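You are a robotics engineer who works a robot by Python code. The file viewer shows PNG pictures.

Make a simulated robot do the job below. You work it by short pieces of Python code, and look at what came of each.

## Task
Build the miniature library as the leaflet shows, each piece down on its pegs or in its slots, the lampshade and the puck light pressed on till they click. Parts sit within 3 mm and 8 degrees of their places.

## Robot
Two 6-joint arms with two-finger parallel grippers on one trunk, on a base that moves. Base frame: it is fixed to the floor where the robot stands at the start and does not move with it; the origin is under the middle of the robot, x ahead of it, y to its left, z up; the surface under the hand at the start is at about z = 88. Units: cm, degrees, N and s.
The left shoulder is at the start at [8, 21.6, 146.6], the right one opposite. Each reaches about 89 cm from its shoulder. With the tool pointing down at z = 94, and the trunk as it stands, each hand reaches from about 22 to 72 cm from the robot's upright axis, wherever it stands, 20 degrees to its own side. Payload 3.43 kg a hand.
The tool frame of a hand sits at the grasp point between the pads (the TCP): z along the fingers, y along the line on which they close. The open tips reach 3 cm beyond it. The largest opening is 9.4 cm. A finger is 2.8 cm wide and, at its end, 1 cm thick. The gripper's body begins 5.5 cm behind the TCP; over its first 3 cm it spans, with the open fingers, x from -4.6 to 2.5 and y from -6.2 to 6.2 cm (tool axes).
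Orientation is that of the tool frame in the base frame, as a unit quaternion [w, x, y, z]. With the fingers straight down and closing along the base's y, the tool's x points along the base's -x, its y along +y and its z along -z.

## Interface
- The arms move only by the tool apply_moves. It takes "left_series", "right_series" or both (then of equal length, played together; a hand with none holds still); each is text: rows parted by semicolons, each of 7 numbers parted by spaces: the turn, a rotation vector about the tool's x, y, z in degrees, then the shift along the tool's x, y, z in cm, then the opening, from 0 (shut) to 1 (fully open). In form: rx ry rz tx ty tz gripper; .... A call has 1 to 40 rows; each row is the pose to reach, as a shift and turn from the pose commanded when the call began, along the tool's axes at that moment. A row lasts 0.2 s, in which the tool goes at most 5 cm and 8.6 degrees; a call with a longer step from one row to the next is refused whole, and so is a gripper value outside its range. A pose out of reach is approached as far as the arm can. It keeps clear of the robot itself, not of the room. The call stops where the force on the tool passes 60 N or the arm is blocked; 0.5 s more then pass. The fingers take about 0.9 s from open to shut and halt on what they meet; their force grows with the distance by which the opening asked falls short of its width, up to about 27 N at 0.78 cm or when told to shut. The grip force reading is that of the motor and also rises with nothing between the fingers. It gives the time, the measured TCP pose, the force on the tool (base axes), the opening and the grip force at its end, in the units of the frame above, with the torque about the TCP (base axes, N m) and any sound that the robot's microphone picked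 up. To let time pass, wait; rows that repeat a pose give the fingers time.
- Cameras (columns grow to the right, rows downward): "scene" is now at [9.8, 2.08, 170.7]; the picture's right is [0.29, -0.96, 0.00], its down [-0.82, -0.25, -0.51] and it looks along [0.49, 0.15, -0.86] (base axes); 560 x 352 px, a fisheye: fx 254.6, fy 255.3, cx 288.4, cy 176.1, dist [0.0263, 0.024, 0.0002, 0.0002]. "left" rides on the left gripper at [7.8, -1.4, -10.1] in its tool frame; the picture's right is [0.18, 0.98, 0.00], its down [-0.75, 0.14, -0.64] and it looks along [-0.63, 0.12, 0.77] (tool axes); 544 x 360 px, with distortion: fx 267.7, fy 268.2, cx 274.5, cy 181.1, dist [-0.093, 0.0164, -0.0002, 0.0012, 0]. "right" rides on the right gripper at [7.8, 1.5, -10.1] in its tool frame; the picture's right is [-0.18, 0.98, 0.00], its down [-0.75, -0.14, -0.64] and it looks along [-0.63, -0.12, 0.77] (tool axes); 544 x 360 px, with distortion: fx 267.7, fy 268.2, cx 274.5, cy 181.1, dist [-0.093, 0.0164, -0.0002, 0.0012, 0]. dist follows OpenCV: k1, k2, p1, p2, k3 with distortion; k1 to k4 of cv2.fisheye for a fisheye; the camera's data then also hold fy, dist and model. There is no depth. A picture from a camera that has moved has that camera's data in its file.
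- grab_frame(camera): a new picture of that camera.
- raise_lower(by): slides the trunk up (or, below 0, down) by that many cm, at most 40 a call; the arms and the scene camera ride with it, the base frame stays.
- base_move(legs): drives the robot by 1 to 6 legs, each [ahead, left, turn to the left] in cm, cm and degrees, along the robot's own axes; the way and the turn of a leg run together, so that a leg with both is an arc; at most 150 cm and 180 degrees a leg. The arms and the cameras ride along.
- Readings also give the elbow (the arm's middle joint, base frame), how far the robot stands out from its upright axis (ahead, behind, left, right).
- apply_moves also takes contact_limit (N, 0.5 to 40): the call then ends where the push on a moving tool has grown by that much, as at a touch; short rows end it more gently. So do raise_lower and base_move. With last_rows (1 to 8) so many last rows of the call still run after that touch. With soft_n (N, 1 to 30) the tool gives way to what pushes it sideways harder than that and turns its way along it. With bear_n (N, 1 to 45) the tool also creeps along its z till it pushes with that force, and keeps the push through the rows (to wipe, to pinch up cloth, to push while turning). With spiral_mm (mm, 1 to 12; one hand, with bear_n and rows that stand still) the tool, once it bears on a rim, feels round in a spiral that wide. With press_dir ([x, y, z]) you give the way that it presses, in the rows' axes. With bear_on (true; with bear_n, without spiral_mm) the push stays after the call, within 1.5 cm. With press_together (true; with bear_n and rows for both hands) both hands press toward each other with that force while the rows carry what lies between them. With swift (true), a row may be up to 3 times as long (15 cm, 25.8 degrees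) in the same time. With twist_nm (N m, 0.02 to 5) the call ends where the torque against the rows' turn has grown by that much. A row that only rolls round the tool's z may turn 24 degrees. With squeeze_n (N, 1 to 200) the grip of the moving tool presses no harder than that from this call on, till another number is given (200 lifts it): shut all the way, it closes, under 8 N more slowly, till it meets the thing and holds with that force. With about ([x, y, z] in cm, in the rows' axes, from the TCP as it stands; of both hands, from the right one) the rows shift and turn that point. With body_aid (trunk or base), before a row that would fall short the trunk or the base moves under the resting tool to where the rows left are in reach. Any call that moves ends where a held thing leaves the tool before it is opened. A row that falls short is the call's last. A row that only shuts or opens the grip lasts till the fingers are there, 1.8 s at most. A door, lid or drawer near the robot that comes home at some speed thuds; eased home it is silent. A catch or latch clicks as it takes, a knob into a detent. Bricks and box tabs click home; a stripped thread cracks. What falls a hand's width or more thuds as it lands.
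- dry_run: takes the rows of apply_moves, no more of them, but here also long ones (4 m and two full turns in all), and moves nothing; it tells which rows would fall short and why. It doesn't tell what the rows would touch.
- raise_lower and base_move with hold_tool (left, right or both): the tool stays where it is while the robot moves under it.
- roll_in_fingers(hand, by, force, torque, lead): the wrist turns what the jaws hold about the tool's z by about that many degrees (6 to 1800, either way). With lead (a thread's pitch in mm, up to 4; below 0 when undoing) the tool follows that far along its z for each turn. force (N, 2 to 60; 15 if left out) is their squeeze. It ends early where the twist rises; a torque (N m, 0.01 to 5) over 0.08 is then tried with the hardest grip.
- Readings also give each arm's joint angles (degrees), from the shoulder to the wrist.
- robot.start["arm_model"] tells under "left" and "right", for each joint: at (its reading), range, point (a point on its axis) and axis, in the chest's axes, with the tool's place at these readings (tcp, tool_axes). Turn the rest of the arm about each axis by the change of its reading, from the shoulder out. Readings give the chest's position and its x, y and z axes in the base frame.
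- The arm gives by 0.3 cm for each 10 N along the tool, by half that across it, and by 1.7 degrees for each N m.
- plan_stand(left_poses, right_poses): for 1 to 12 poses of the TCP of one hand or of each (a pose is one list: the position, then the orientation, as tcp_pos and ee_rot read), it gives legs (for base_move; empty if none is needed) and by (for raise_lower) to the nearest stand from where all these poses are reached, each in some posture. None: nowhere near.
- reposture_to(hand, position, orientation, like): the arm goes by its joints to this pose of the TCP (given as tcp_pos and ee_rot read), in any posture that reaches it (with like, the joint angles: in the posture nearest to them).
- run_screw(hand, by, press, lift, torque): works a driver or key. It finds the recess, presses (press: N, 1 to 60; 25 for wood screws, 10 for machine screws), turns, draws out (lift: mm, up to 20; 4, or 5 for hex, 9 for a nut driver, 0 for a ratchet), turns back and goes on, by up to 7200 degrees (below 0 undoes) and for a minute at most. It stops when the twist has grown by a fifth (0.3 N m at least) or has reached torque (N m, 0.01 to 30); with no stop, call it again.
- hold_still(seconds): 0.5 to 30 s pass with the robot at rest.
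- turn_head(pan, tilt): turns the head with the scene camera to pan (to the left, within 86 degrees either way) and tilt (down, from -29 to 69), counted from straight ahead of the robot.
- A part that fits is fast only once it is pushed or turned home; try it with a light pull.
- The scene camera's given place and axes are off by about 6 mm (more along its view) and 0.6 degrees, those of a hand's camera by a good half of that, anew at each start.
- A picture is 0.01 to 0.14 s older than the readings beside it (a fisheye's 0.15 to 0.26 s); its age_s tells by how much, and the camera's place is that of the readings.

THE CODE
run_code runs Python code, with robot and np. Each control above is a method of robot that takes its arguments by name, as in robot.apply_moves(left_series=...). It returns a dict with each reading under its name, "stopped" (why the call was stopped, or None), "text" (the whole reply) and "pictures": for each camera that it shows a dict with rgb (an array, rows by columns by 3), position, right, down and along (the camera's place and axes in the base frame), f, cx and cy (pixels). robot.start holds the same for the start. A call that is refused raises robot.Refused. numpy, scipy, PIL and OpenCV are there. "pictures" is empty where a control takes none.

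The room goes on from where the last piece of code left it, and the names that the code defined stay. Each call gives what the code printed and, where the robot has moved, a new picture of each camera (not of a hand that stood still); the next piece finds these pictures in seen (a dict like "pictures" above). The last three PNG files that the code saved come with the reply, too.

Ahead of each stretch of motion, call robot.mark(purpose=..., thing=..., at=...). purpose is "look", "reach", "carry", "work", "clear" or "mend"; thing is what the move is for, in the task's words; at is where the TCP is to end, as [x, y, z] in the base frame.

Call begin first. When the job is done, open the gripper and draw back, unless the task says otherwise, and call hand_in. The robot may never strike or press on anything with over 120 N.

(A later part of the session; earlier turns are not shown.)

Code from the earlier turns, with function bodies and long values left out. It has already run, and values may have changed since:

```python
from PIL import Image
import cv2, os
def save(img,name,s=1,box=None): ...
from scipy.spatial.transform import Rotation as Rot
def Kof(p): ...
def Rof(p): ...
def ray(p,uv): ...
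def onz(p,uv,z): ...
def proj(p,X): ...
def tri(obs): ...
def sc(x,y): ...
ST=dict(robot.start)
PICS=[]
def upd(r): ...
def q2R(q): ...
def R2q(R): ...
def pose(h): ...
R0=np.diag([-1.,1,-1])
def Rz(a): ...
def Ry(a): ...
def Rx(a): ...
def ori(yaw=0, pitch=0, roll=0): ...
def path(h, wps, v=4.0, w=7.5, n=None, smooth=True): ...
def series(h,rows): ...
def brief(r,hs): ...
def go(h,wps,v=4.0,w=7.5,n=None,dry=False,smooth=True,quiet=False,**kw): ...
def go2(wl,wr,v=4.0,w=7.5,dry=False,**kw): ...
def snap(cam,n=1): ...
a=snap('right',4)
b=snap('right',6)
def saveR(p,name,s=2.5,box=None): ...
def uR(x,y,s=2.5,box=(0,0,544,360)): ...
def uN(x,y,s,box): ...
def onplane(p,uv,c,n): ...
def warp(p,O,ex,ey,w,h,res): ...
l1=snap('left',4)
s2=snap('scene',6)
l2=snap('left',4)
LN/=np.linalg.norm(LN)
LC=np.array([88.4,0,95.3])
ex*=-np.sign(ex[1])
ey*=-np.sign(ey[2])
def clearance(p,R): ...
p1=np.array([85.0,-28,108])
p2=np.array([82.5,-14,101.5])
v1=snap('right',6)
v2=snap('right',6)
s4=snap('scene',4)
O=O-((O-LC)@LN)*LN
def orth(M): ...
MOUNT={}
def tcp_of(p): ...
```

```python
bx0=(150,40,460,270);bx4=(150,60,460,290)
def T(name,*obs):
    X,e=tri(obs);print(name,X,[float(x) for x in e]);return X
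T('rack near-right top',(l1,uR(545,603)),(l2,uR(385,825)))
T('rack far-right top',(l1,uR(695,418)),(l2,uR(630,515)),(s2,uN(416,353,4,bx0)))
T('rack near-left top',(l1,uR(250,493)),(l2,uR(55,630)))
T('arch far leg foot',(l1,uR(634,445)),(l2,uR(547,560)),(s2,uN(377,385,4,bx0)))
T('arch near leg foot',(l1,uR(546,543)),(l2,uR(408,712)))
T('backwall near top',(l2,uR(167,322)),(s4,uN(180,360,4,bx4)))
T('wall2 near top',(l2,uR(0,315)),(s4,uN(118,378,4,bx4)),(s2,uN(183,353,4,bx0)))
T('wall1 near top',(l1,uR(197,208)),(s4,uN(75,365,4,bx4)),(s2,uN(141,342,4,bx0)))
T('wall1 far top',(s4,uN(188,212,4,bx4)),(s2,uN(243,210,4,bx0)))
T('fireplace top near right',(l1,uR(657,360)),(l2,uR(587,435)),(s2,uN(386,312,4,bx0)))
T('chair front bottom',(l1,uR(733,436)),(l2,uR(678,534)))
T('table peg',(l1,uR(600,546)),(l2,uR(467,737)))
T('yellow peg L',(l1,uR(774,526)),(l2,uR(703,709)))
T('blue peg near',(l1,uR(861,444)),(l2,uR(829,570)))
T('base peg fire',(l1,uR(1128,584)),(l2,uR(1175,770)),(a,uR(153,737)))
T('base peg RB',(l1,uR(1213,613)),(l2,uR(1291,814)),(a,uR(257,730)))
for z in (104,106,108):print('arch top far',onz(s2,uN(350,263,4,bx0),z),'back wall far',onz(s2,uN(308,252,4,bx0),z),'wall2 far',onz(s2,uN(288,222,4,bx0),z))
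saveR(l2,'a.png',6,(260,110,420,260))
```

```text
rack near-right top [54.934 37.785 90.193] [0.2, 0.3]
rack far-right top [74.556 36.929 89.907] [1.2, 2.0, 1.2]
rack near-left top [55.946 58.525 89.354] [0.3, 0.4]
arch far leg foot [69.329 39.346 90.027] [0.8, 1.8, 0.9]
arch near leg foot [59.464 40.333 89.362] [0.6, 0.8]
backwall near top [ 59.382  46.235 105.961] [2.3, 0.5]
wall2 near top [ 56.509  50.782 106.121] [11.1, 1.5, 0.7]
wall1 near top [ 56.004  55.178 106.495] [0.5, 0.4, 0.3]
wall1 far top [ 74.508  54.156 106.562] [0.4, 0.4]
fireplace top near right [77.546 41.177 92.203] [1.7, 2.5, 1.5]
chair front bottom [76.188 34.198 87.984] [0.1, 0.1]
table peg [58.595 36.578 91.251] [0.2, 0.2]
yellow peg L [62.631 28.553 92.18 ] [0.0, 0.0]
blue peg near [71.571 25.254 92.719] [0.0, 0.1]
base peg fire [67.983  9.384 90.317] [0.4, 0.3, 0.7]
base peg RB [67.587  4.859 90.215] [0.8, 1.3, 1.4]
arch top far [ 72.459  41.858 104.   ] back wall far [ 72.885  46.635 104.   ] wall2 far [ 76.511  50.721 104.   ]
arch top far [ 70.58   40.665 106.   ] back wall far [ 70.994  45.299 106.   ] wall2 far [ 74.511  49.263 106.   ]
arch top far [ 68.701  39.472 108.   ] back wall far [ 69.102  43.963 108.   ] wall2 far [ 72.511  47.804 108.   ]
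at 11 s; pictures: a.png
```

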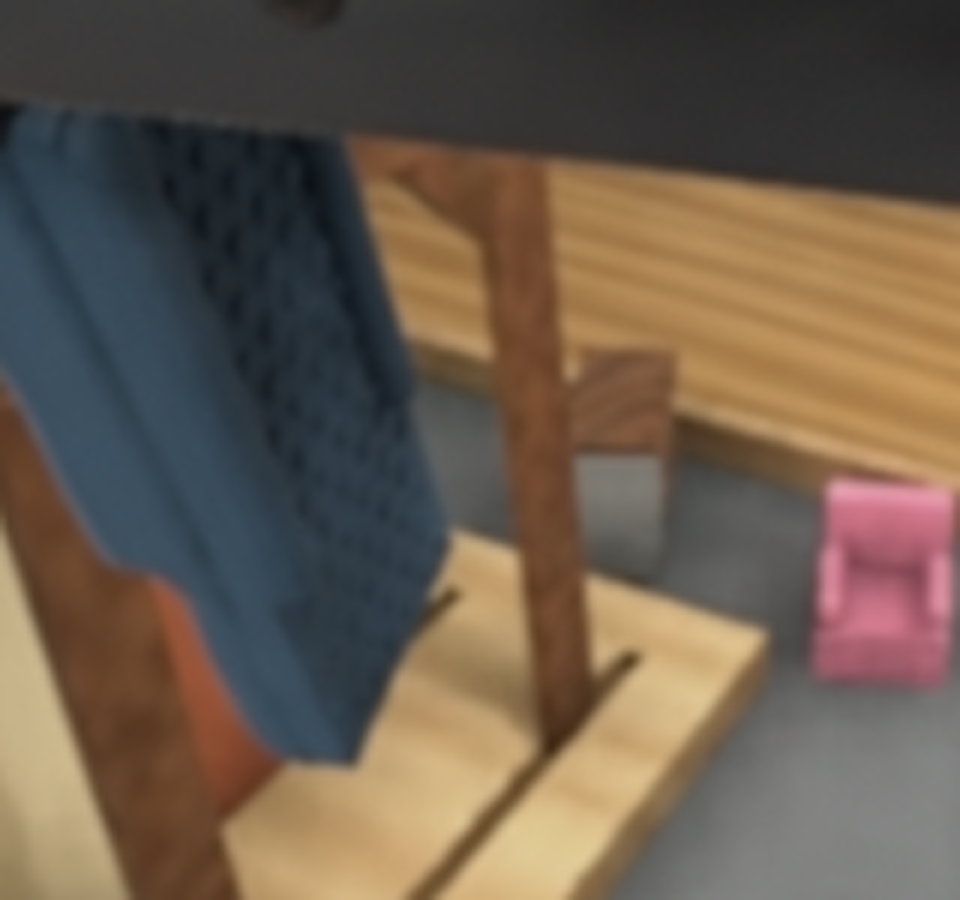

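```python
RAW={'left':[(p['R'].T@(p['position']-p['tcp']),p['R'].T@Rof(p)) for p in PICS if p['cam']=='left'],'right':[(p['R'].T@(p['position']-p['tcp']),p['R'].T@Rof(p)) for p in PICS if p['cam']=='right']}
CUR={}
def refresh(h):
    p=dict(robot.grab_frame(camera=h)['pictures'][h]);p['cam']=h
    t,R=np.array(ST[h+'_tcp_pos'],float),q2R(ST[h+'_ee_rot'])
    RAW[h].append((R.T@(p['position']-t),R.T@Rof(p)))
    CUR[h]=tcp_of(p);return CUR[h]
def pose(h): return CUR[h]
_upd=upd
def upd(r):
    for k,v in r.items():
        if k!='pictures': ST[k]=v
    for h in('left','right'): refresh(h)
    return r
for h in('left','right'): refresh(h)
RAW['left'].pop();RAW['right'].pop()
np.set_printoptions(precision=2)
go('right',[((76,-8,103),ori(20,25)),((64,5,101),ori(80,0))],dry=True)
go('right',[((76,-8,103),ori(20,25)),((64,5,101),ori(80,0)),((57,8,101),ori(0,3))],dry=True)
```

```text
14 every row is in reach
24 every row is in reach
at 11 s; pictures: scene
```

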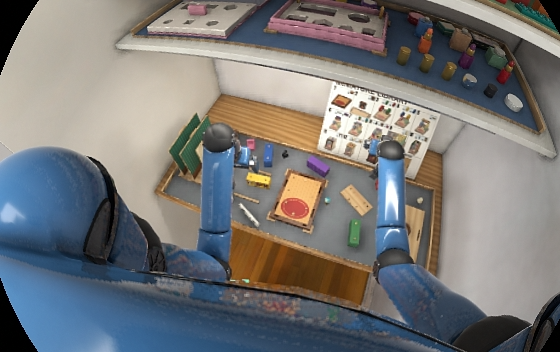

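```python
robot.mark(purpose='look',thing='floor plate pegs and slots',at=[57,8,100])
go('right',[((76,-8,103),ori(20,25)),((63,6,100),ori(80,0))]);r1=snap('right',6);s5=snap('scene',4)
go('right',[((57,8,100),ori(0,3))]);r2=snap('right',6);s6=snap('scene',4)
saveR(r1,'a.png',3);saveR(r2,'b.png',3);save(s6,'c.png',4,bx4)
```

```text
right p [ 62.98   6.26 100.16] yaw/roll/pitch [80.29  0.53  0.25] F [-0.7, 0.3, -0.3] T [0.01, 0.04, 0.01] w 9.39 gf 0.1
  t 14.5 stopped: None ["right joints allow a turn about the tool's z of: [220.0, -120.0]"]
right p [57.19  8.13 99.92] yaw/roll/pitch [ 0.   -0.37  3.19] F [0.5, 0.6, -0.1] T [0.05, -0.03, 0.01] w 9.39 gf 0.2
  t 17.3 stopped: None ["right joints allow a turn about the tool's z of: [130.0, -210.0]"]
at 17 s; pictures: scene, right, a.png, b.png, c.png
```

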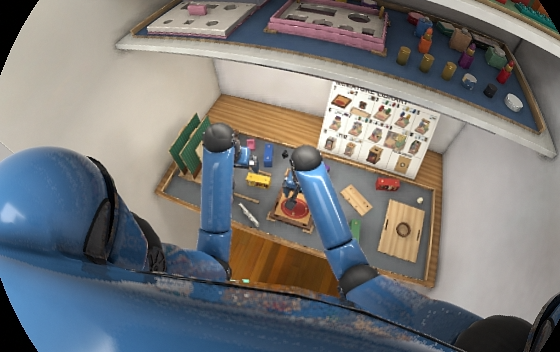

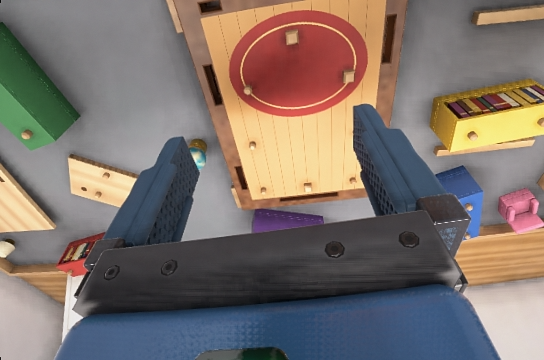

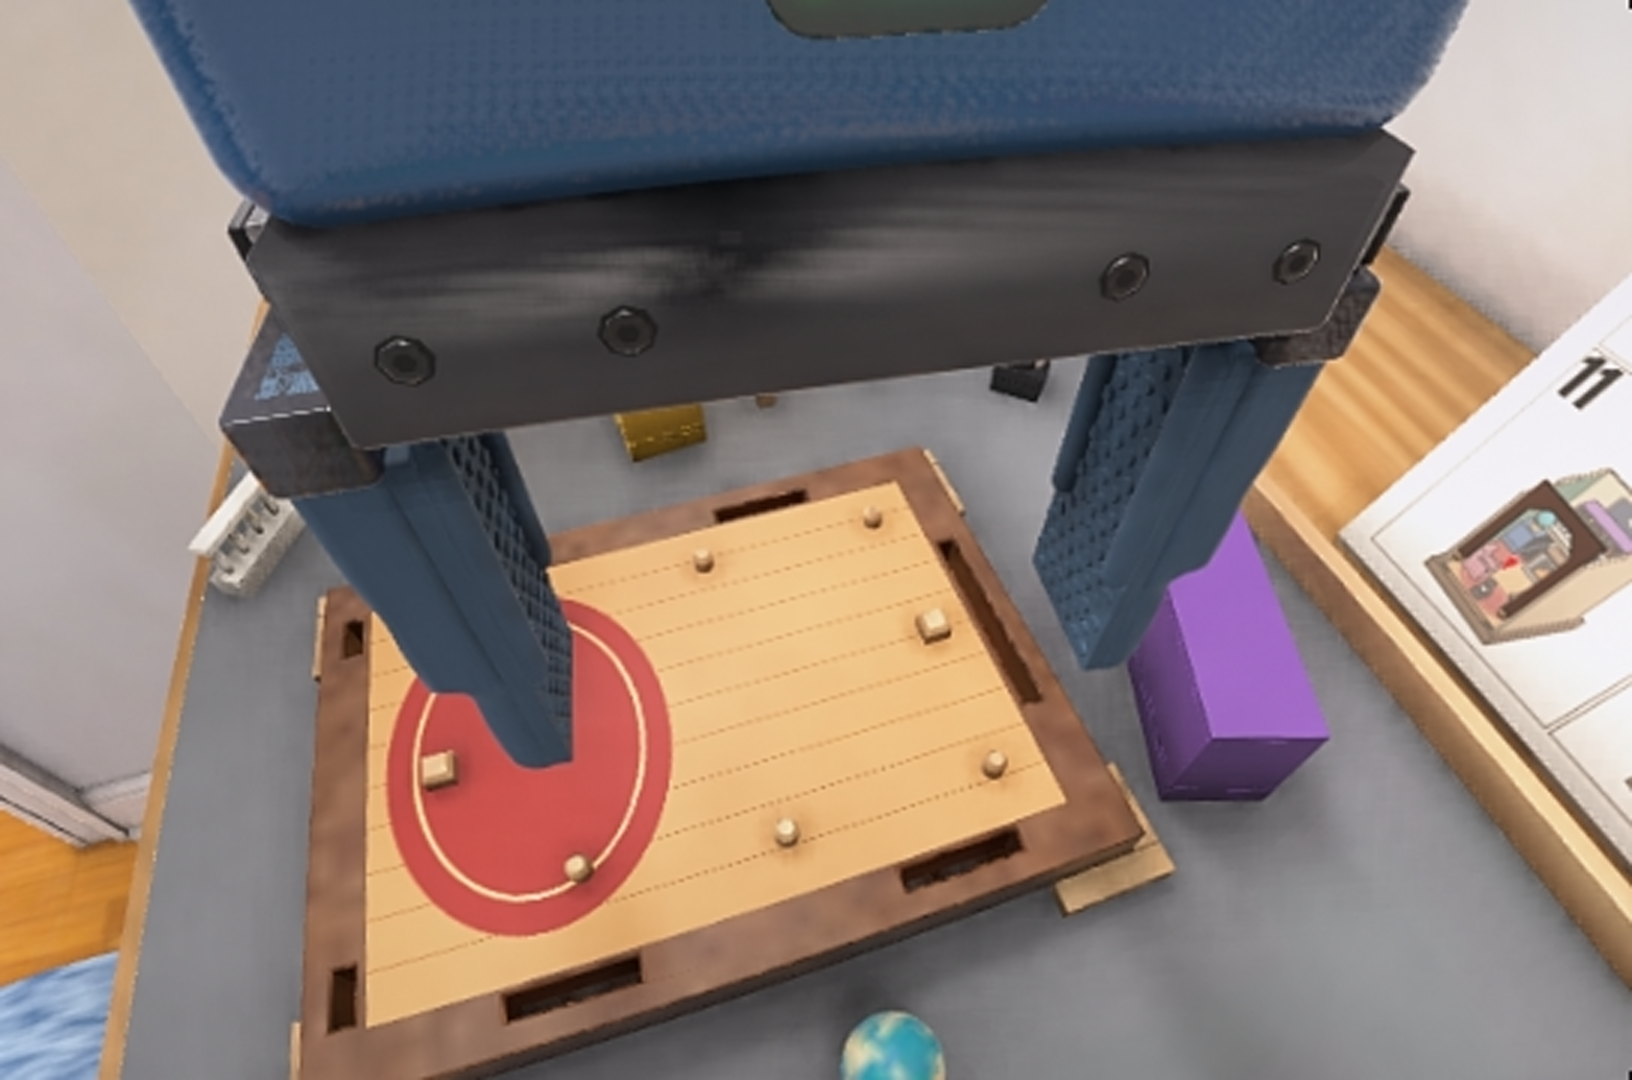

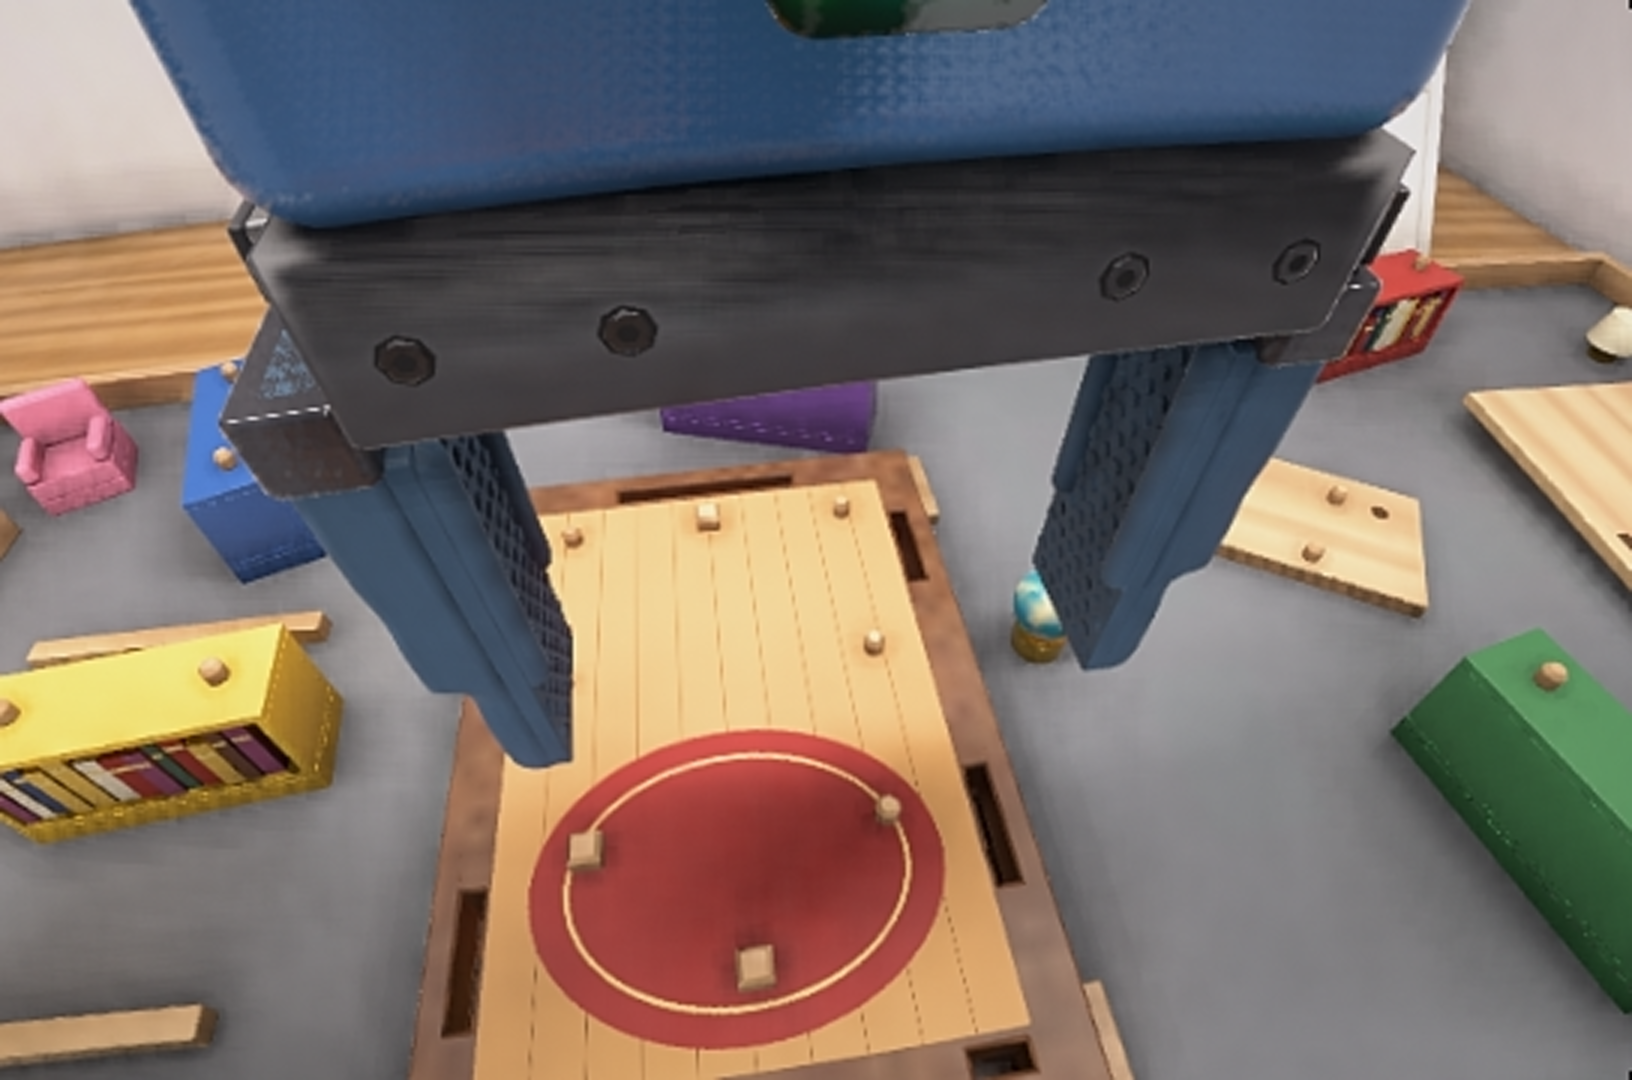

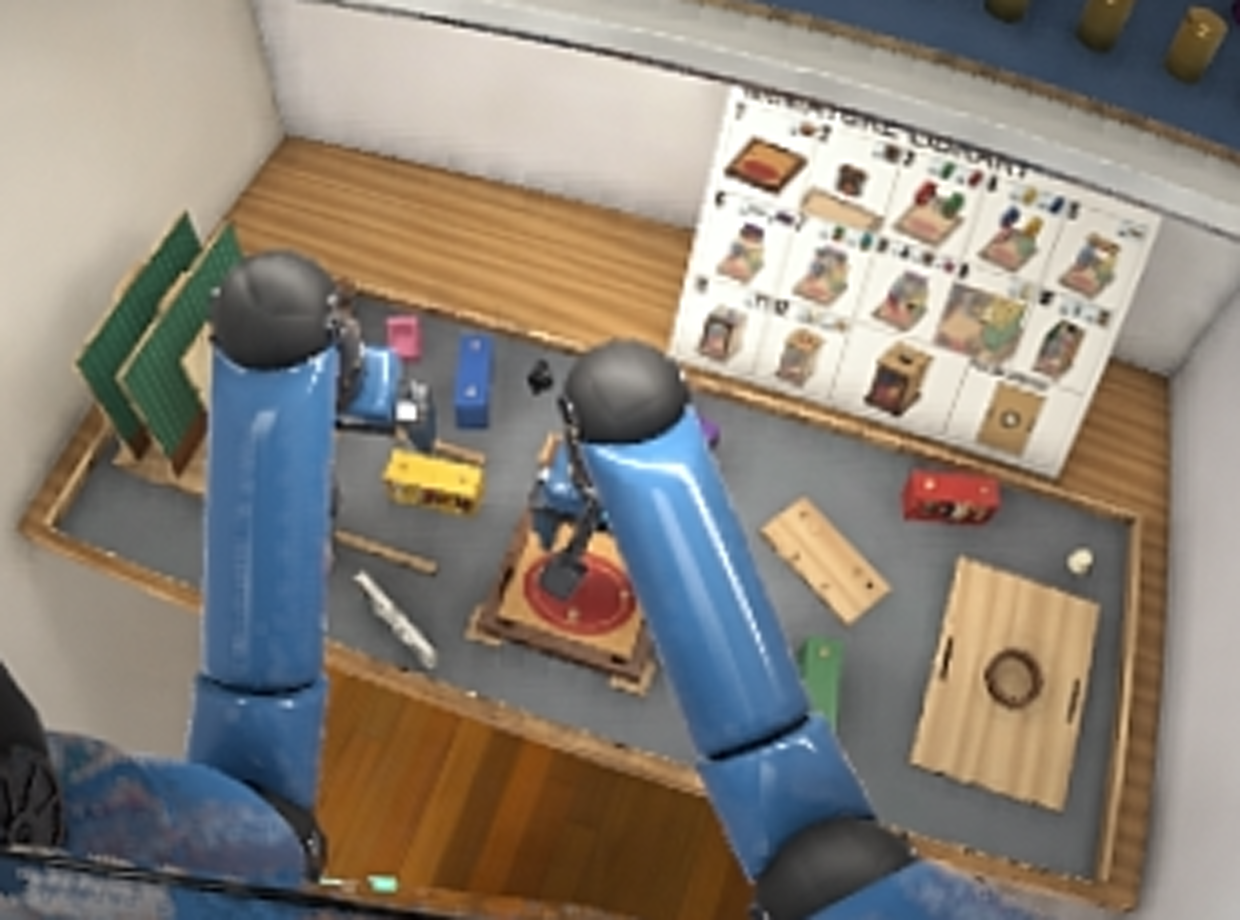

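```python
r0=PICS[2];l0=PICS[1]
F={}
F['floorBR']=T('floorBR',(r1,uR(1066,801,3)),(r2,uR(876,481,3)),(a,uR(302,702)))
F['floorFR']=T('floorFR',(r1,uR(366,1028,3)),(r2,uR(1030,1025,3)))
F['floorBL']=T('floorBL',(r1,uR(895,482,3)),(a,uR(41,731)),(l2,uR(1029,709)))
F['plateBR']=T('plateBR',(r1,uR(1143,832,3)),(r2,uR(905,451,3)),(a,uR(340,670)))
F['pegRB']=T('pegRB',(r1,uR(995,761,3)),(r2,uR(842,504,3)),(a,uR(257,730)))
F['pegRF']=T('pegRF',(r1,uR(786,829,3)),(r2,uR(875,638,3)),(a,uR(207,874)))
F['pegLB']=T('pegLB',(r1,uR(873,514,3)),(r2,uR(571,535,3)),(a,uR(50,750)))
F['pegF']=T('pegFire',(r1,uR(933,621,3)),(r2,uR(708,513,3)),(a,uR(153,736)))
F['pegT']=T('pegTable',(r1,uR(577,866,3)),(r2,uR(889,807,3)))
F['pegC']=T('pegCat',(r1,uR(436,767,3)),(r2,uR(756,964,3)))
for nm,(u1,u2) in dict(sRB1=((1018,828),(904,511)),sRB2=((901,867),(928,579)),sRF1=((640,956),(988,762)),sRF2=((502,995),(1025,881)),sB=((1043,699),(792,475)),sF=((356,965),(1029,1037))).items():
    print(nm,onz(r1,uR(*u1,3),89.6),onz(r2,uR(*u2,3),89.6))
def top(p,x0,x1,y0,y1,z,res=50,yaw=0,c=(0,0)):
    # view from above, robot's forward up, left to the left
    R=Rz(yaw);O=np.array([c[0],c[1],0])+R@np.array([x1,y1,0])+[0,0,z]
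    return warp(p,O,R@[0,-1,0],R@[-1,0,0],y1-y0,x1-x0,res)
save(np.hstack([top(p,48,73,1,19,89.6,40) for p in (r1,r2)]),'a.png')
```

```text
floorBR [69.07  3.57 90.1 ] [5.5, 2.0, 2.1]
floorFR [51.75  4.44 90.48] [3.8, 3.6]
floorBL [69.4  15.35 90.18] [4.6, 2.6, 2.4]
plateBR [70.45  2.13 90.11] [5.5, 2.0, 1.8]
pegRB [67.77  5.08 90.46] [5.5, 1.8, 2.6]
pegRF [62.09  5.33 90.55] [5.5, 2.0, 2.8]
pegLB [68.17 14.11 90.45] [4.0, 1.9, 2.3]
pegFire [68.1   9.55 90.59] [4.7, 1.6, 2.6]
pegTable [57.03  6.27 90.89] [3.7, 3.5]
pegCat [54.02  9.99 90.96] [3.2, 3.7]
sRB1 [67.95  3.91 89.6 ] [67.82  2.63 89.6 ]
sRB2 [64.69  4.1  89.6 ] [64.67  2.68 89.6 ]
sRF1 [58.    4.33 89.6 ] [58.11  2.9  89.6 ]
sRF2 [54.71  4.55 89.6 ] [54.83  3.04 89.6 ]
sB [70.5   6.97 89.6 ] [70.39  6.17 89.6 ]
sF [51.37  6.35 89.6 ] [51.5   4.15 89.6 ]
at 17 s; pictures: a.png
```

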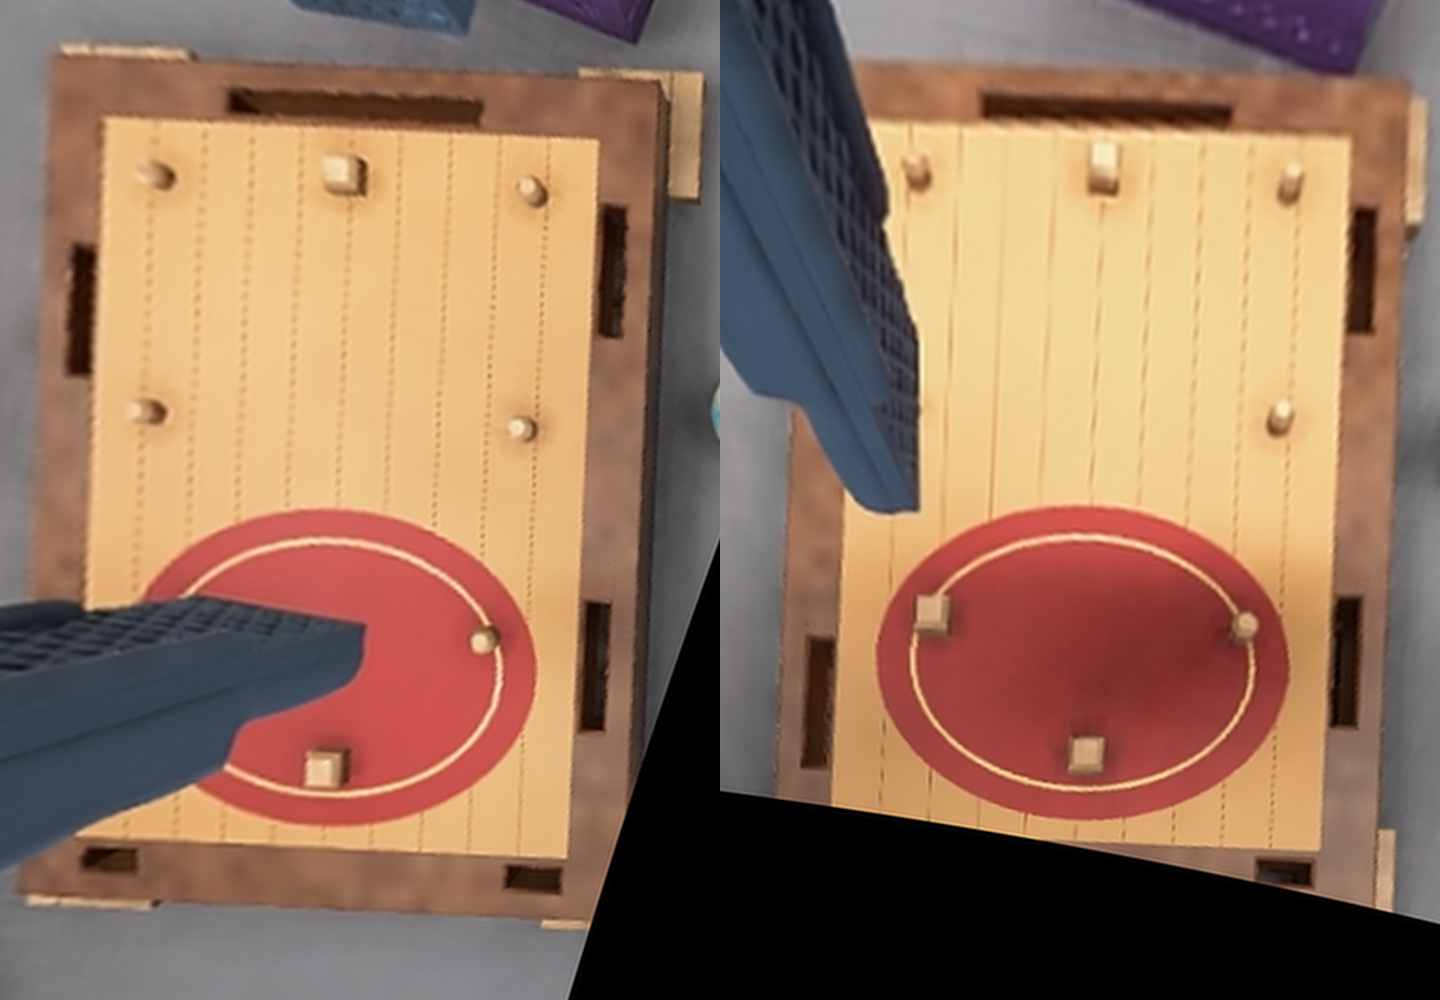

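```python
def tool_pic(p):
    t,Rm=MOUNT[p['cam']];q=dict(p);q['position']=t;q['right'],q['down'],q['along']=Rm.T;return q
def grid(p,box,s,name,marks=None,flip=False,gain=1.0,gamma=1.0):
    img=p['rgb'][box[1]:box[3],box[0]:box[2]].astype(float)
    img=np.clip(255*(img*gain/255)**gamma,0,255).astype(np.uint8)
    im=cv2.resize(img,None,fx=s,fy=s,interpolation=cv2.INTER_CUBIC)
    if marks is not None:
        for m in np.array(marks).reshape(-1,2):
            cv2.circle(im,(int((m[0]-box[0]+.5)*s),int((m[1]-box[1]+.5)*s)),1,(0,255,0),-1)
    if flip: im=im[::-1,::-1]
    if name: Image.fromarray(np.ascontiguousarray(im)).save(name)
    return im
grid(r2,(60,90,480,320),4,'a.png',gamma=.7);grid(l2,(40,85,480,315),4,'b.png',gamma=.7)
```

```text
at 17 s; pictures: a.png, b.png
```

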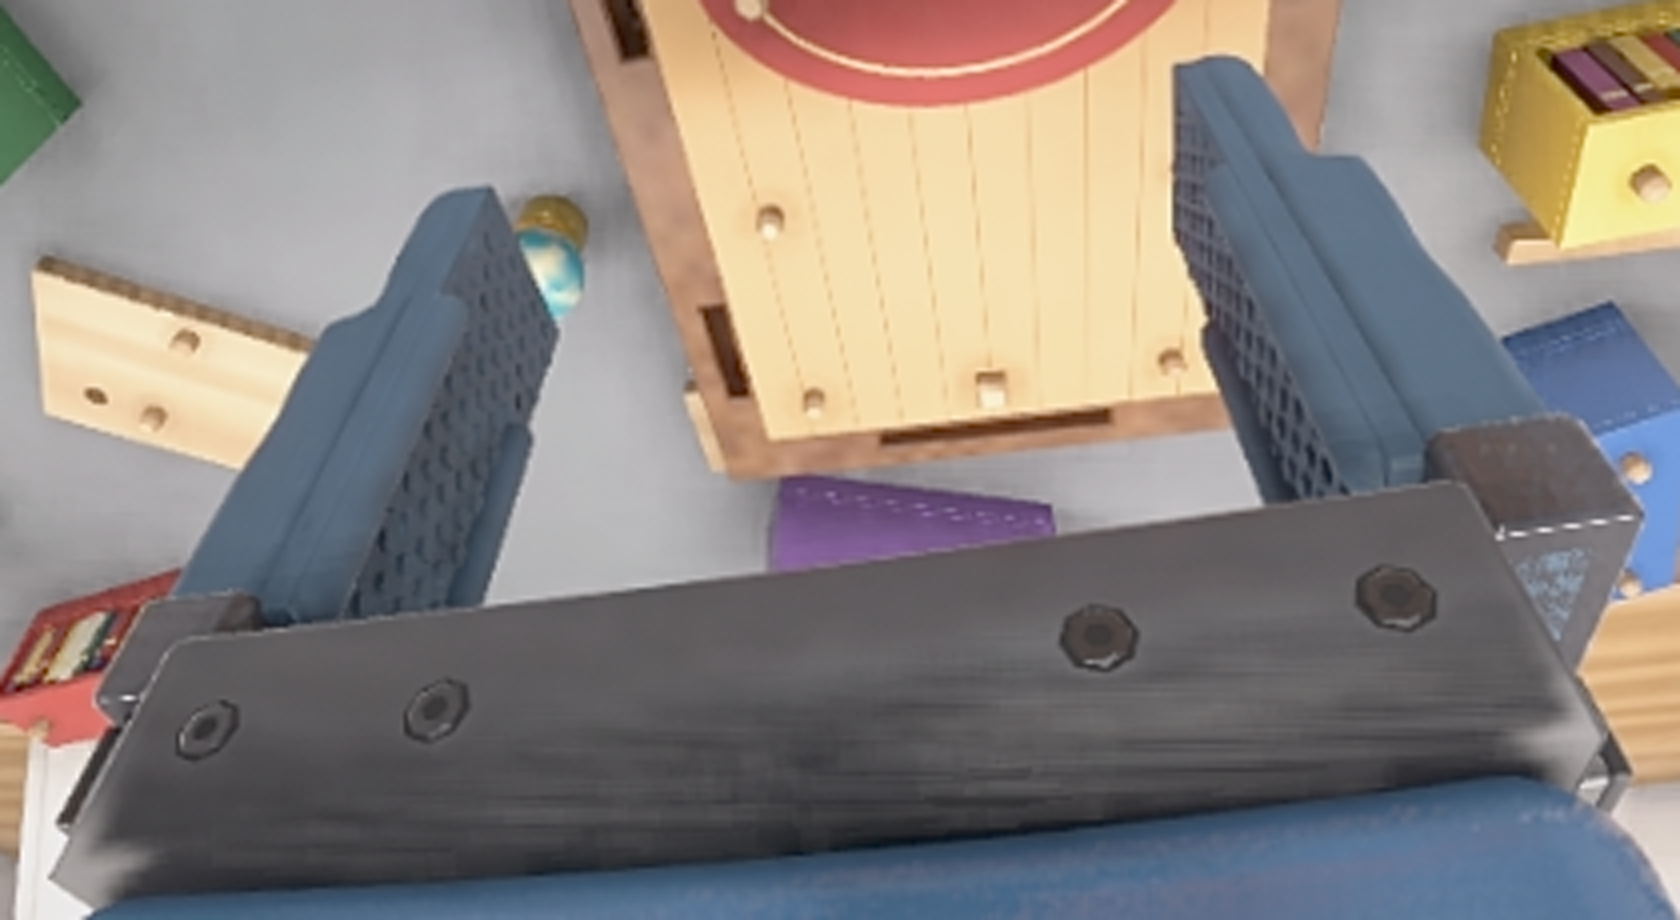

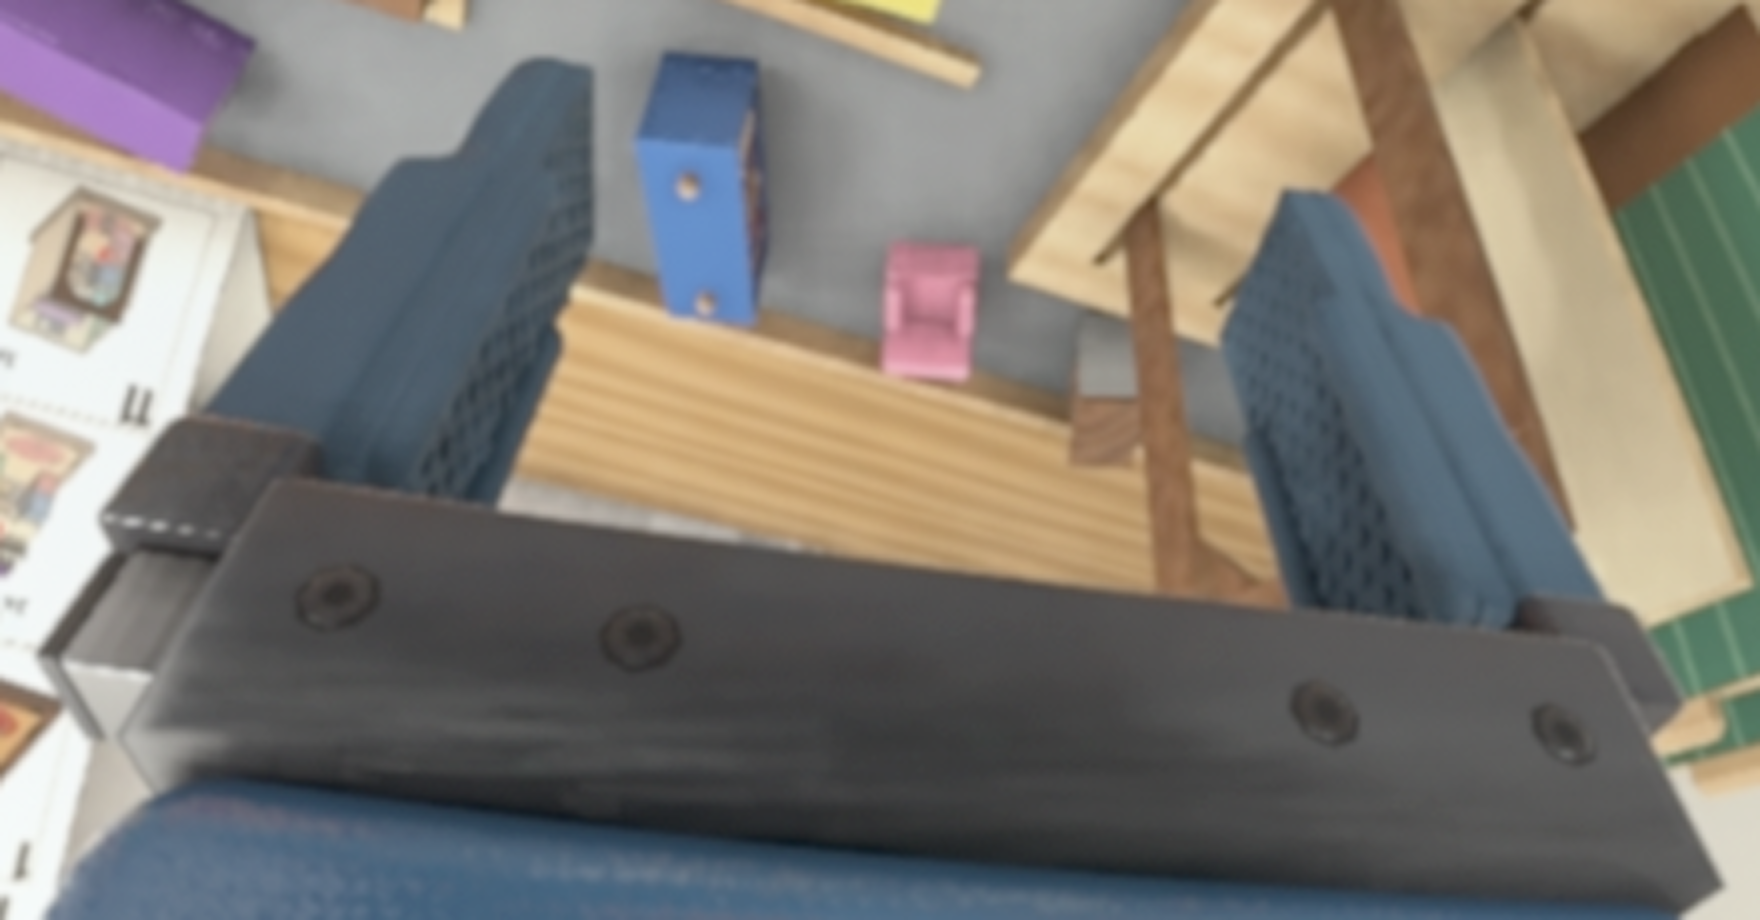

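```python
from scipy.optimize import least_squares
from scipy.ndimage import map_coordinates, gaussian_filter
CAL={'left':np.zeros(6),'right':np.zeros(6),'scene':np.zeros(6)}
def cp(p,cal=None,dp=None):
    # picture with the corrected camera pose
    if p.get('corr'): return p
    c=(cal or CAL)[p['cam']].copy()
    if dp is not None: c=c+dp
    R=orth(Rof(p));q=dict(p);q['position']=p['position']+R@c[:3]
    q['right'],q['down'],q['along']=(R@Rot.from_rotvec(np.radians(c[3:])).as_matrix()).T;q['corr']=True
    return q
GF={'right':[uN(x,y,4,(60,90)) for x,y in [(208,729),(436,710),(1099,636),(1396,598),(176,643),(1462,481),(492,187),(1176,66),(558,328),(1175,222)]],
    'left':[uN(x,y,4,(40,85)) for x,y in [(338,597),(640,636),(1325,713),(1565,733),(276,479),(1603,646),(593,70),(1283,190),(593,240),(1223,338)]]}
def gripmodel(g):
    xs,zs,y1,y2,xr,zr,yr,xt,zt,w=g
    return np.array([(xs,-y2,zs),(xs,-y1,zs),(xs,y1,zs),(xs,y2,zs),(xr,-yr,zr),(xr,yr,zr),(xt,-w,zt),(xt,w,zt),(-xt,-w,zt),(-xt,w,zt)])
G0=np.array([2.5,-6,2.2,4,2.4,-5.5,4.6,1.2,3,4.7])
# gripper masks for the open hand
def mk(poly,box,s):
    m=np.zeros((360,544),np.uint8);cv2.fillPoly(m,[np.int32([uN(x,y,s,box) for x,y in poly])],1);return cv2.dilate(m,np.ones((7,7),np.uint8))>0
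MASKO={'right':mk([(-100,1100),(40,870),(100,690),(170,595),(325,325),(375,300),(430,200),(492,183),(562,328),(533,430),(490,605),(1262,505),(1200,330),(1172,225),(1172,62),(1240,52),(1310,150),(1362,155),(1545,412),(1585,415),(1645,515),(1590,680),(1635,770),(1760,1100)],(60,90),4),
 'left':mk([(-60,1100),(60,880),(38,655),(100,510),(180,418),(395,160),(455,150),(520,60),(595,65),(596,245),(562,350),(503,508),(1288,608),(1220,340),(1283,187),(1335,192),(1410,315),(1455,325),(1605,600),(1685,715),(1725,885),(1850,1100)],(40,85),4)}
def seg(A,B,step=0.35,m=0.25):
    A=np.array(A,float);B=np.array(B,float);L=np.linalg.norm(B-A);return A,B,L
def lin(A,B,n,m=0.08):
    A=np.array(A,float);B=np.array(B,float);t=np.linspace(m,1-m,n)[:,None];d=(B-A)/np.linalg.norm(B-A)
    return np.c_[A+(B-A)*t,np.tile(d,(n,1))]
def ell(c,ra,rb,n,a0=0,a1=360):
    t=np.radians(np.linspace(a0,a1,n,endpoint=(a1-a0)<360));P_=np.c_[c[0]+ra*np.cos(t),c[1]+rb*np.sin(t),np.full(n,c[2])]
    D=np.c_[-ra*np.sin(t),rb*np.cos(t),0*t];return np.c_[P_,D/np.linalg.norm(D,axis=1)[:,None]]
def rect(x0,x1,y0,y1,z,nx,ny,m=0.08):
    return np.vstack([lin((x0,y0,z),(x1,y0,z),nx,m),lin((x0,y1,z),(x1,y1,z),nx,m),lin((x0,y0,z),(x0,y1,z),ny,m),lin((x1,y0,z),(x1,y1,z),ny,m)])
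def place(E,x,y,z,yaw,R=None):
    R=Rz(yaw) if R is None else R
    return np.c_[E[:,:3]@R.T+[x,y,z],E[:,3:]@R.T]
def measure(p,E,k,mask=None,sig=0.7,minc=6,chan=None):
    # for edge samples E: returns index, point on the found edge, normal
    uv=proj(p,E[:,:3]).reshape(-1,2);d=proj(p,E[:,:3]+0.02*E[:,3:]).reshape(-1,2)-uv;d/=np.linalg.norm(d,axis=1)[:,None]+1e-12;n=np.c_[-d[:,1],d[:,0]]
    cc=(E[:,:3]-p['position'])@Rof(p);H,W=p['rgb'].shape[:2]
    ok=(cc[:,2]>1)&(np.hypot(cc[:,0],cc[:,1])<1.6*cc[:,2])&(uv[:,0]>3)&(uv[:,0]<W-4)&(uv[:,1]>3)&(uv[:,1]<H-4)
    if mask is not None: ok&=~mask[np.clip(uv[:,1].round().astype(int),0,H-1),np.clip(uv[:,0].round().astype(int),0,W-1)]
    im=gaussian_filter(p['rgb'].astype(float),(sig,sig,0));s=np.arange(-k-0.5,k+0.51,0.25)
    prof=0
    for o in(-1,0,1):
        Q=uv[:,None,:]+s[None,:,None]*n[:,None,:]+o*d[:,None,:]
        prof=prof+np.stack([map_coordinates(im[...,c],[Q[...,1],Q[...,0]],order=3 if False else 1,mode='nearest') for c in range(3)],-1)/3
    if chan is not None: prof=prof@np.array(chan,float)[:,None]
    g=np.linalg.norm(prof[:,4:]-prof[:,:-4],axis=2);sg=s[2:-2]
    j=(g*np.exp(-0.5*(sg/(k*1.2))**2)).argmax(1);off=np.zeros(len(E))
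    for i in range(len(E)):
        jj=j[i]
        while 0<jj<len(sg)-1 and max(g[i,jj-1],g[i,jj+1])>g[i,jj]: jj+=1 if g[i,jj+1]>g[i,jj-1] else -1
        if jj in(0,len(sg)-1) or g[i,jj]<minc: ok[i]=False;continue
        lo=hi=jj
        while lo>0 and g[i,lo-1]>0.7*g[i,jj] and g[i,lo-1]<=g[i,lo]: lo-=1
        while hi<len(sg)-1 and g[i,hi+1]>0.7*g[i,jj] and g[i,hi+1]<=g[i,hi]: hi+=1
        w=g[i,lo:hi+1]-0.7*g[i,jj];off[i]=(w*sg[lo:hi+1]).sum()/w.sum()
    i=np.where(ok)[0];return i,uv[i]+off[i,None]*n[i],n[i]
def basemodel(b):
    x,y,z,yaw,fl,fw,ru,ra,rb=b
    return place(np.vstack([rect(-fl,fl,-fw,fw,0,40,28,.03),ell((ru,0,0),ra,rb,70)]),x,y,z,yaw)
PT={ # hand-picked points: name -> observations
 'floorBR':[(r1,uR(1066,801,3)),(r2,uR(876,481,3)),(a,uR(302,702))],'floorFR':[(r1,uR(366,1028,3)),(r2,uR(1030,1025,3))],
 'floorBL':[(r1,uR(895,482,3)),(a,uR(41,731)),(l2,uR(1029,709))],
 'pegRB':[(r1,uR(995,761,3)),(r2,uR(842,504,3)),(a,uR(257,730)),(l1,uR(1213,613)),(l2,uR(1291,814))],
 'pegRF':[(r1,uR(786,829,3)),(r2,uR(875,638,3)),(a,uR(207,874)),(l1,uR(1241,693))],
 'pegLB':[(r1,uR(873,514,3)),(r2,uR(571,535,3)),(a,uR(50,750)),(l1,uR(1045,564)),(l2,uR(1066,739))],
 'pegLF':[(r1,uR(703,557,3)),(l1,uR(1048,636)),(l2,uR(1071,868))],
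 'pegF':[(r1,uR(933,621,3)),(r2,uR(708,513,3)),(a,uR(153,736)),(l1,uR(1128,584)),(l2,uR(1175,770))],
 'pegT':[(r1,uR(577,866,3)),(r2,uR(889,807,3)),(l1,uR(1256,783))],
 'pegC':[(r1,uR(436,767,3)),(r2,uR(756,964,3)),(l1,uR(1181,823)),(r0,uN(1069,390,2.5,(0,0))),(l0,uN(8,351,2.5,(0,0)))],
 'pegA':[(r2,uR(584,847,3)),(l1,uR(1074,724)),(r0,uN(1146,446,2.5,(0,0))),(l0,uN(133,437,2.5,(0,0)))],
 'yelR':[(r2,uR(212,667,3)),(l2,uR(852,750))],'yelL':[(l1,uR(774,526)),(l2,uR(703,709))],
 'blueN':[(r2,uR(223,456,3)),(l1,uR(861,444)),(l2,uR(829,570)),(r0,uN(1318,657,2.5,(0,0)))],
 'green':[(r2,uR(1553,673,3)),(r0,uN(507,547,2.5,(0,0)))],
 'galhole':[(r2,uR(1380,512,3)),(a,uR(747,729))],
 'L11':[(b,uR(238,925,3)),(l2,uR(1173,433)),(r1,uR(1590,381,3))],
 'Lring':[(b,uR(1258,890,3)),(a,uR(838,372))],'table':[(l1,uR(600,546)),(l2,uR(467,737)),(l0,uN(693,554,2.5,(0,0)))],
 'rackNR':[(l1,uR(545,603)),(l2,uR(385,825)),(l0,uN(742,467,2.5,(0,0)))],
}
PN=list(PT);PX={n:tri(PT[n])[0] for n in PN}
BP=[r0,a,r1,r2,l0,l1,l2]
B=np.array([60.6,9.8,89.7,-2.5,9,6.1,-4.3,3.9,5.1]);G=G0.copy();DP={p['id']:np.zeros(6) for p in PICS}
def ba(edges=None,dpw=None):
    global B,G
    ids=[p['id'] for p in BP] if dpw else []
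    def un(x):
        cal={'left':x[:6],'right':x[6:12]};k=31+3*len(PN)
        return cal,x[12:22],x[22:31],x[31:k].reshape(-1,3),{i:x[k+6*j:k+6*j+6] for j,i in enumerate(ids)}
    def res(x,split=False):
        cal,g,bb,X,dp=un(x);r=[]
        for h in('left','right'):
            tp=tool_pic({**PICS[1 if h=='left' else 2]});e=(proj(cp(tp,cal),gripmodel(g))-GF[h]);r.append((e/np.array([.25]*4+[.7]*6)[:,None]).ravel())
            r.append(cal[h]/[.4,.4,.4,.5,.5,.5])
        r.append(np.array([(g[8]-3)/.15,(g[9]-4.7)/.03,(g[5]+5.5)/.3]))
        C={}
        for n,x3 in zip(PN,X):
            for p,uv in PT[n]:
                if p['id'] not in C: C[p['id']]=cp(p,cal,dp.get(p['id']))
                r.append((proj(C[p['id']],x3)-uv)/0.6)
        if edges:
            E=basemodel(bb)
            for p,(i,q,n) in edges: r.append(((proj(C[p['id']],E[i,:3]).reshape(-1,2)-q)*n).sum(1)/1.0)
        else: r.append(bb-B)
        for i in ids: r.append(dp[i]/dpw)
        return r if split else np.concatenate(r)
    x0=np.r_[CAL['left'],CAL['right'],G,B,np.concatenate([PX[n] for n in PN]),np.concatenate([DP[i] for i in ids]) if ids else []]
    s=least_squares(res,x0,loss='soft_l1');cal,G,B,X,dp=un(s.x);CAL.update(cal);PX.update(dict(zip(PN,X)));DP.update(dp)
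    sd=np.sqrt(np.diag(np.linalg.inv(s.jac.T@s.jac)))
    print('cost',s.cost,'\nL',CAL['left'],sd[:6],'\nR',CAL['right'],sd[6:12],'\nG',G,'\nB',B,sd[22:31])
    r=res(s.x,True);print('grip',r[0],r[2])
    if edges:
        k=len(r)-len(ids)-len(edges);print('edge rms',[(p['id'],len(e),round(float(np.sqrt(np.median(e**2))*1.48),2)) for (p,_),e in zip(edges,r[k:])])
    return s
ba()
for n in PN: print(n,PX[n],[round(float(np.linalg.norm(proj(cp(p),PX[n])-uv)),1) for p,uv in PT[n]])
```

```text
cost 43.72698058023755 
L [ 0.18  0.11 -0.11 -0.4   0.05 -0.22] [0.03 0.08 0.08 0.16 0.08 0.06] 
R [ 0.24 -0.1  -0.34 -0.18  0.34  0.34] [0.04 0.09 0.08 0.17 0.11 0.05] 
G [ 2.53 -6.56  2.11  3.83  2.48 -5.73  4.57  1.31  2.85  4.76] 
B [60.6  9.8 89.7 -2.5  9.   6.1 -4.3  3.9  5.1] [1. 1. 1. 1. 1. 1. 1. 1. 1.]
grip [-0.36 -1.06  0.53  0.67  1.21 -0.28 -0.91  1.01 -0.12  0.09 -0.85 -0.07 -0.53 -0.14 -0.19  0.01  0.09 -0.97 -1.77 -0.95] [-0.29  0.94  0.49 -0.4   0.37  0.39 -0.36 -1.27 -0.67 -0.02 -0.03 -0.06  1.15 -0.02  0.07  0.31  0.84  0.49  0.77  3.34]
floorBR [68.76  3.84 90.4 ] [0.2, 0.1, 0.2]
floorFR [51.41  4.62 90.59] [0.9, 1.6]
floorBL [69.16 15.59 90.57] [0.9, 0.7, 0.2]
pegRB [67.42  5.33 90.8 ] [0.4, 0.4, 0.5, 0.6, 0.7]
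pegRF [61.8   5.6  90.86] [0.7, 0.3, 0.6, 0.4]
pegLB [67.8  14.29 90.89] [0.6, 1.1, 0.3, 0.8, 0.5]
pegLF [62.16 14.58 90.92] [0.2, 0.6, 0.3]
pegF [67.8   9.82 90.92] [0.3, 0.1, 0.4, 0.2, 0.4]
pegT [56.72  6.5  90.95] [0.5, 0.2, 0.4]
pegC [53.69 10.22 91.11] [0.4, 0.6, 0.3, 0.6, 0.2]
pegA [57.03 13.88 91.11] [0.4, 0.9, 0.9, 0.6]
yelR [62.46 23.14 93.25] [0.4, 0.5]
yelL [62.56 28.76 92.63] [0.3, 0.2]
blueN [71.39 25.51 93.28] [0.7, 0.2, 0.2, 1.6]
green [ 55.55 -11.13  93.06] [0.5, 0.8]
galhole [ 64.58 -14.71  89.3 ] [0.4, 0.3]
L11 [88.86  7.33 95.86] [0.2, 0.9, 0.3]
Lring [ 85.01 -26.18  92.42] [0.2, 0.5]
table [58.42 36.58 91.87] [0.8, 0.4, 1.1]
rackNR [54.93 37.92 90.48] [0.5, 0.5, 3.3]
at 17 s; pictures: none, as the robot has not moved
```

```python
B[:4]=[60.4,10.1,90.45,-2.6];B[4:]=[8.7,5.9,-4.3,3.75,4.9]
for k,dpw in((5,None),(2.5,None),(2,None)):
    ed=[(p,measure(cp(p),basemodel(B),k,MASKO[p['cam']])) for p in BP];ba(ed,dpw)
def over(p,E,s=3,box=(0,0,544,360),name=None,flip=True,gamma=1.0,dp=None):
    q=cp(p,dp=dp);return grid(p,box,s,name,proj(q,E[:,:3]),flip,gamma=gamma)
over(r2,basemodel(B),5,(170,0,430,230),'a.png');over(l1,basemodel(B),6,(0,0,190,160),'b.png')
```

```text
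cost 177.8777854587205 
L [ 0.24  0.04  0.19 -0.04 -0.04 -0.26] [0.02 0.05 0.05 0.07 0.05 0.05] 
R [ 0.16 -0.18 -0.03  0.02  0.47  0.27] [0.02 0.05 0.05 0.09 0.06 0.04] 
G [ 2.67 -6.43  2.    3.65  2.62 -5.63  4.37  1.3   3.05  4.71] 
B [60.38 10.11 90.31 -2.6   8.63  5.93 -4.32  3.78  4.95] [0.01 0.01 0.08 0.07 0.01 0.01 0.01 0.01 0.01]
grip [-0.19 -2.34  0.45 -0.    0.91  0.49 -0.38  2.35 -0.04 -0.3  -0.78  0.43 -1.05  0.16 -1.12  0.4  -0.44 -0.61 -2.53 -0.37] [-0.39  0.9   1.21 -0.5   0.61  0.37 -0.62 -1.19 -0.62 -0.11 -0.02  0.01  2.3  -0.63  1.18  0.09  1.73  0.12  1.66  3.22]
edge rms [(2, 80, 0.92), (3, 52, 0.82), (14, 174, 0.64), (16, 167, 0.5), (1, 90, 0.77), (7, 176, 0.38), (9, 55, 0.49)]
cost 152.80419256648952 
L [ 0.23  0.04  0.18 -0.06 -0.04 -0.27] [0.02 0.05 0.05 0.07 0.05 0.05] 
R [ 0.17 -0.19 -0.04 -0.01  0.46  0.26] [0.02 0.05 0.05 0.09 0.06 0.04] 
G [ 2.67 -6.43  2.01  3.66  2.62 -5.63  4.37  1.3   3.05  4.71] 
B [60.38 10.11 90.33 -2.61  8.63  5.93 -4.33  3.79  4.95] [0.01 0.01 0.08 0.07 0.01 0.01 0.01 0.01 0.01]
grip [-0.18 -2.4   0.44 -0.04  0.92  0.51 -0.39  2.4  -0.02 -0.32 -0.77  0.44 -0.97  0.17 -1.07  0.43 -0.37 -0.59 -2.5  -0.34] [-0.39  0.72  1.15 -0.59  0.59  0.49 -0.57 -0.99 -0.62 -0.18  0.01  0.08  2.32 -0.67  1.19  0.09  1.77  0.09  1.67  3.24]
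edge rms [(2, 79, 0.78), (3, 50, 0.81), (14, 173, 0.66), (16, 167, 0.52), (1, 86, 0.52), (7, 175, 0.39), (9, 55, 0.46)]
cost 149.79900294691276 
L [ 0.23  0.04  0.18 -0.06 -0.04 -0.27] [0.02 0.05 0.05 0.07 0.05 0.05] 
R [ 0.17 -0.19 -0.04 -0.01  0.46  0.26] [0.02 0.05 0.05 0.09 0.06 0.04] 
G [ 2.67 -6.42  2.01  3.66  2.62 -5.62  4.38  1.3   3.05  4.71] 
B [60.38 10.1  90.33 -2.61  8.63  5.93 -4.33  3.79  4.95] [0.01 0.01 0.08 0.07 0.01 0.01 0.01 0.01 0.01]
grip [-0.18 -2.39  0.44 -0.04  0.92  0.51 -0.39  2.4  -0.01 -0.32 -0.77  0.44 -0.97  0.18 -1.07  0.44 -0.37 -0.58 -2.5  -0.34] [-0.38  0.72  1.14 -0.6   0.59  0.49 -0.57 -1.   -0.62 -0.18  0.01  0.07  2.33 -0.67  1.19  0.09  1.77  0.09  1.67  3.24]
edge rms [(2, 78, 0.76), (3, 50, 0.79), (14, 173, 0.67), (16, 167, 0.52), (1, 85, 0.51), (7, 175, 0.39), (9, 55, 0.45)]
at 17 s; pictures: a.png, b.png
```

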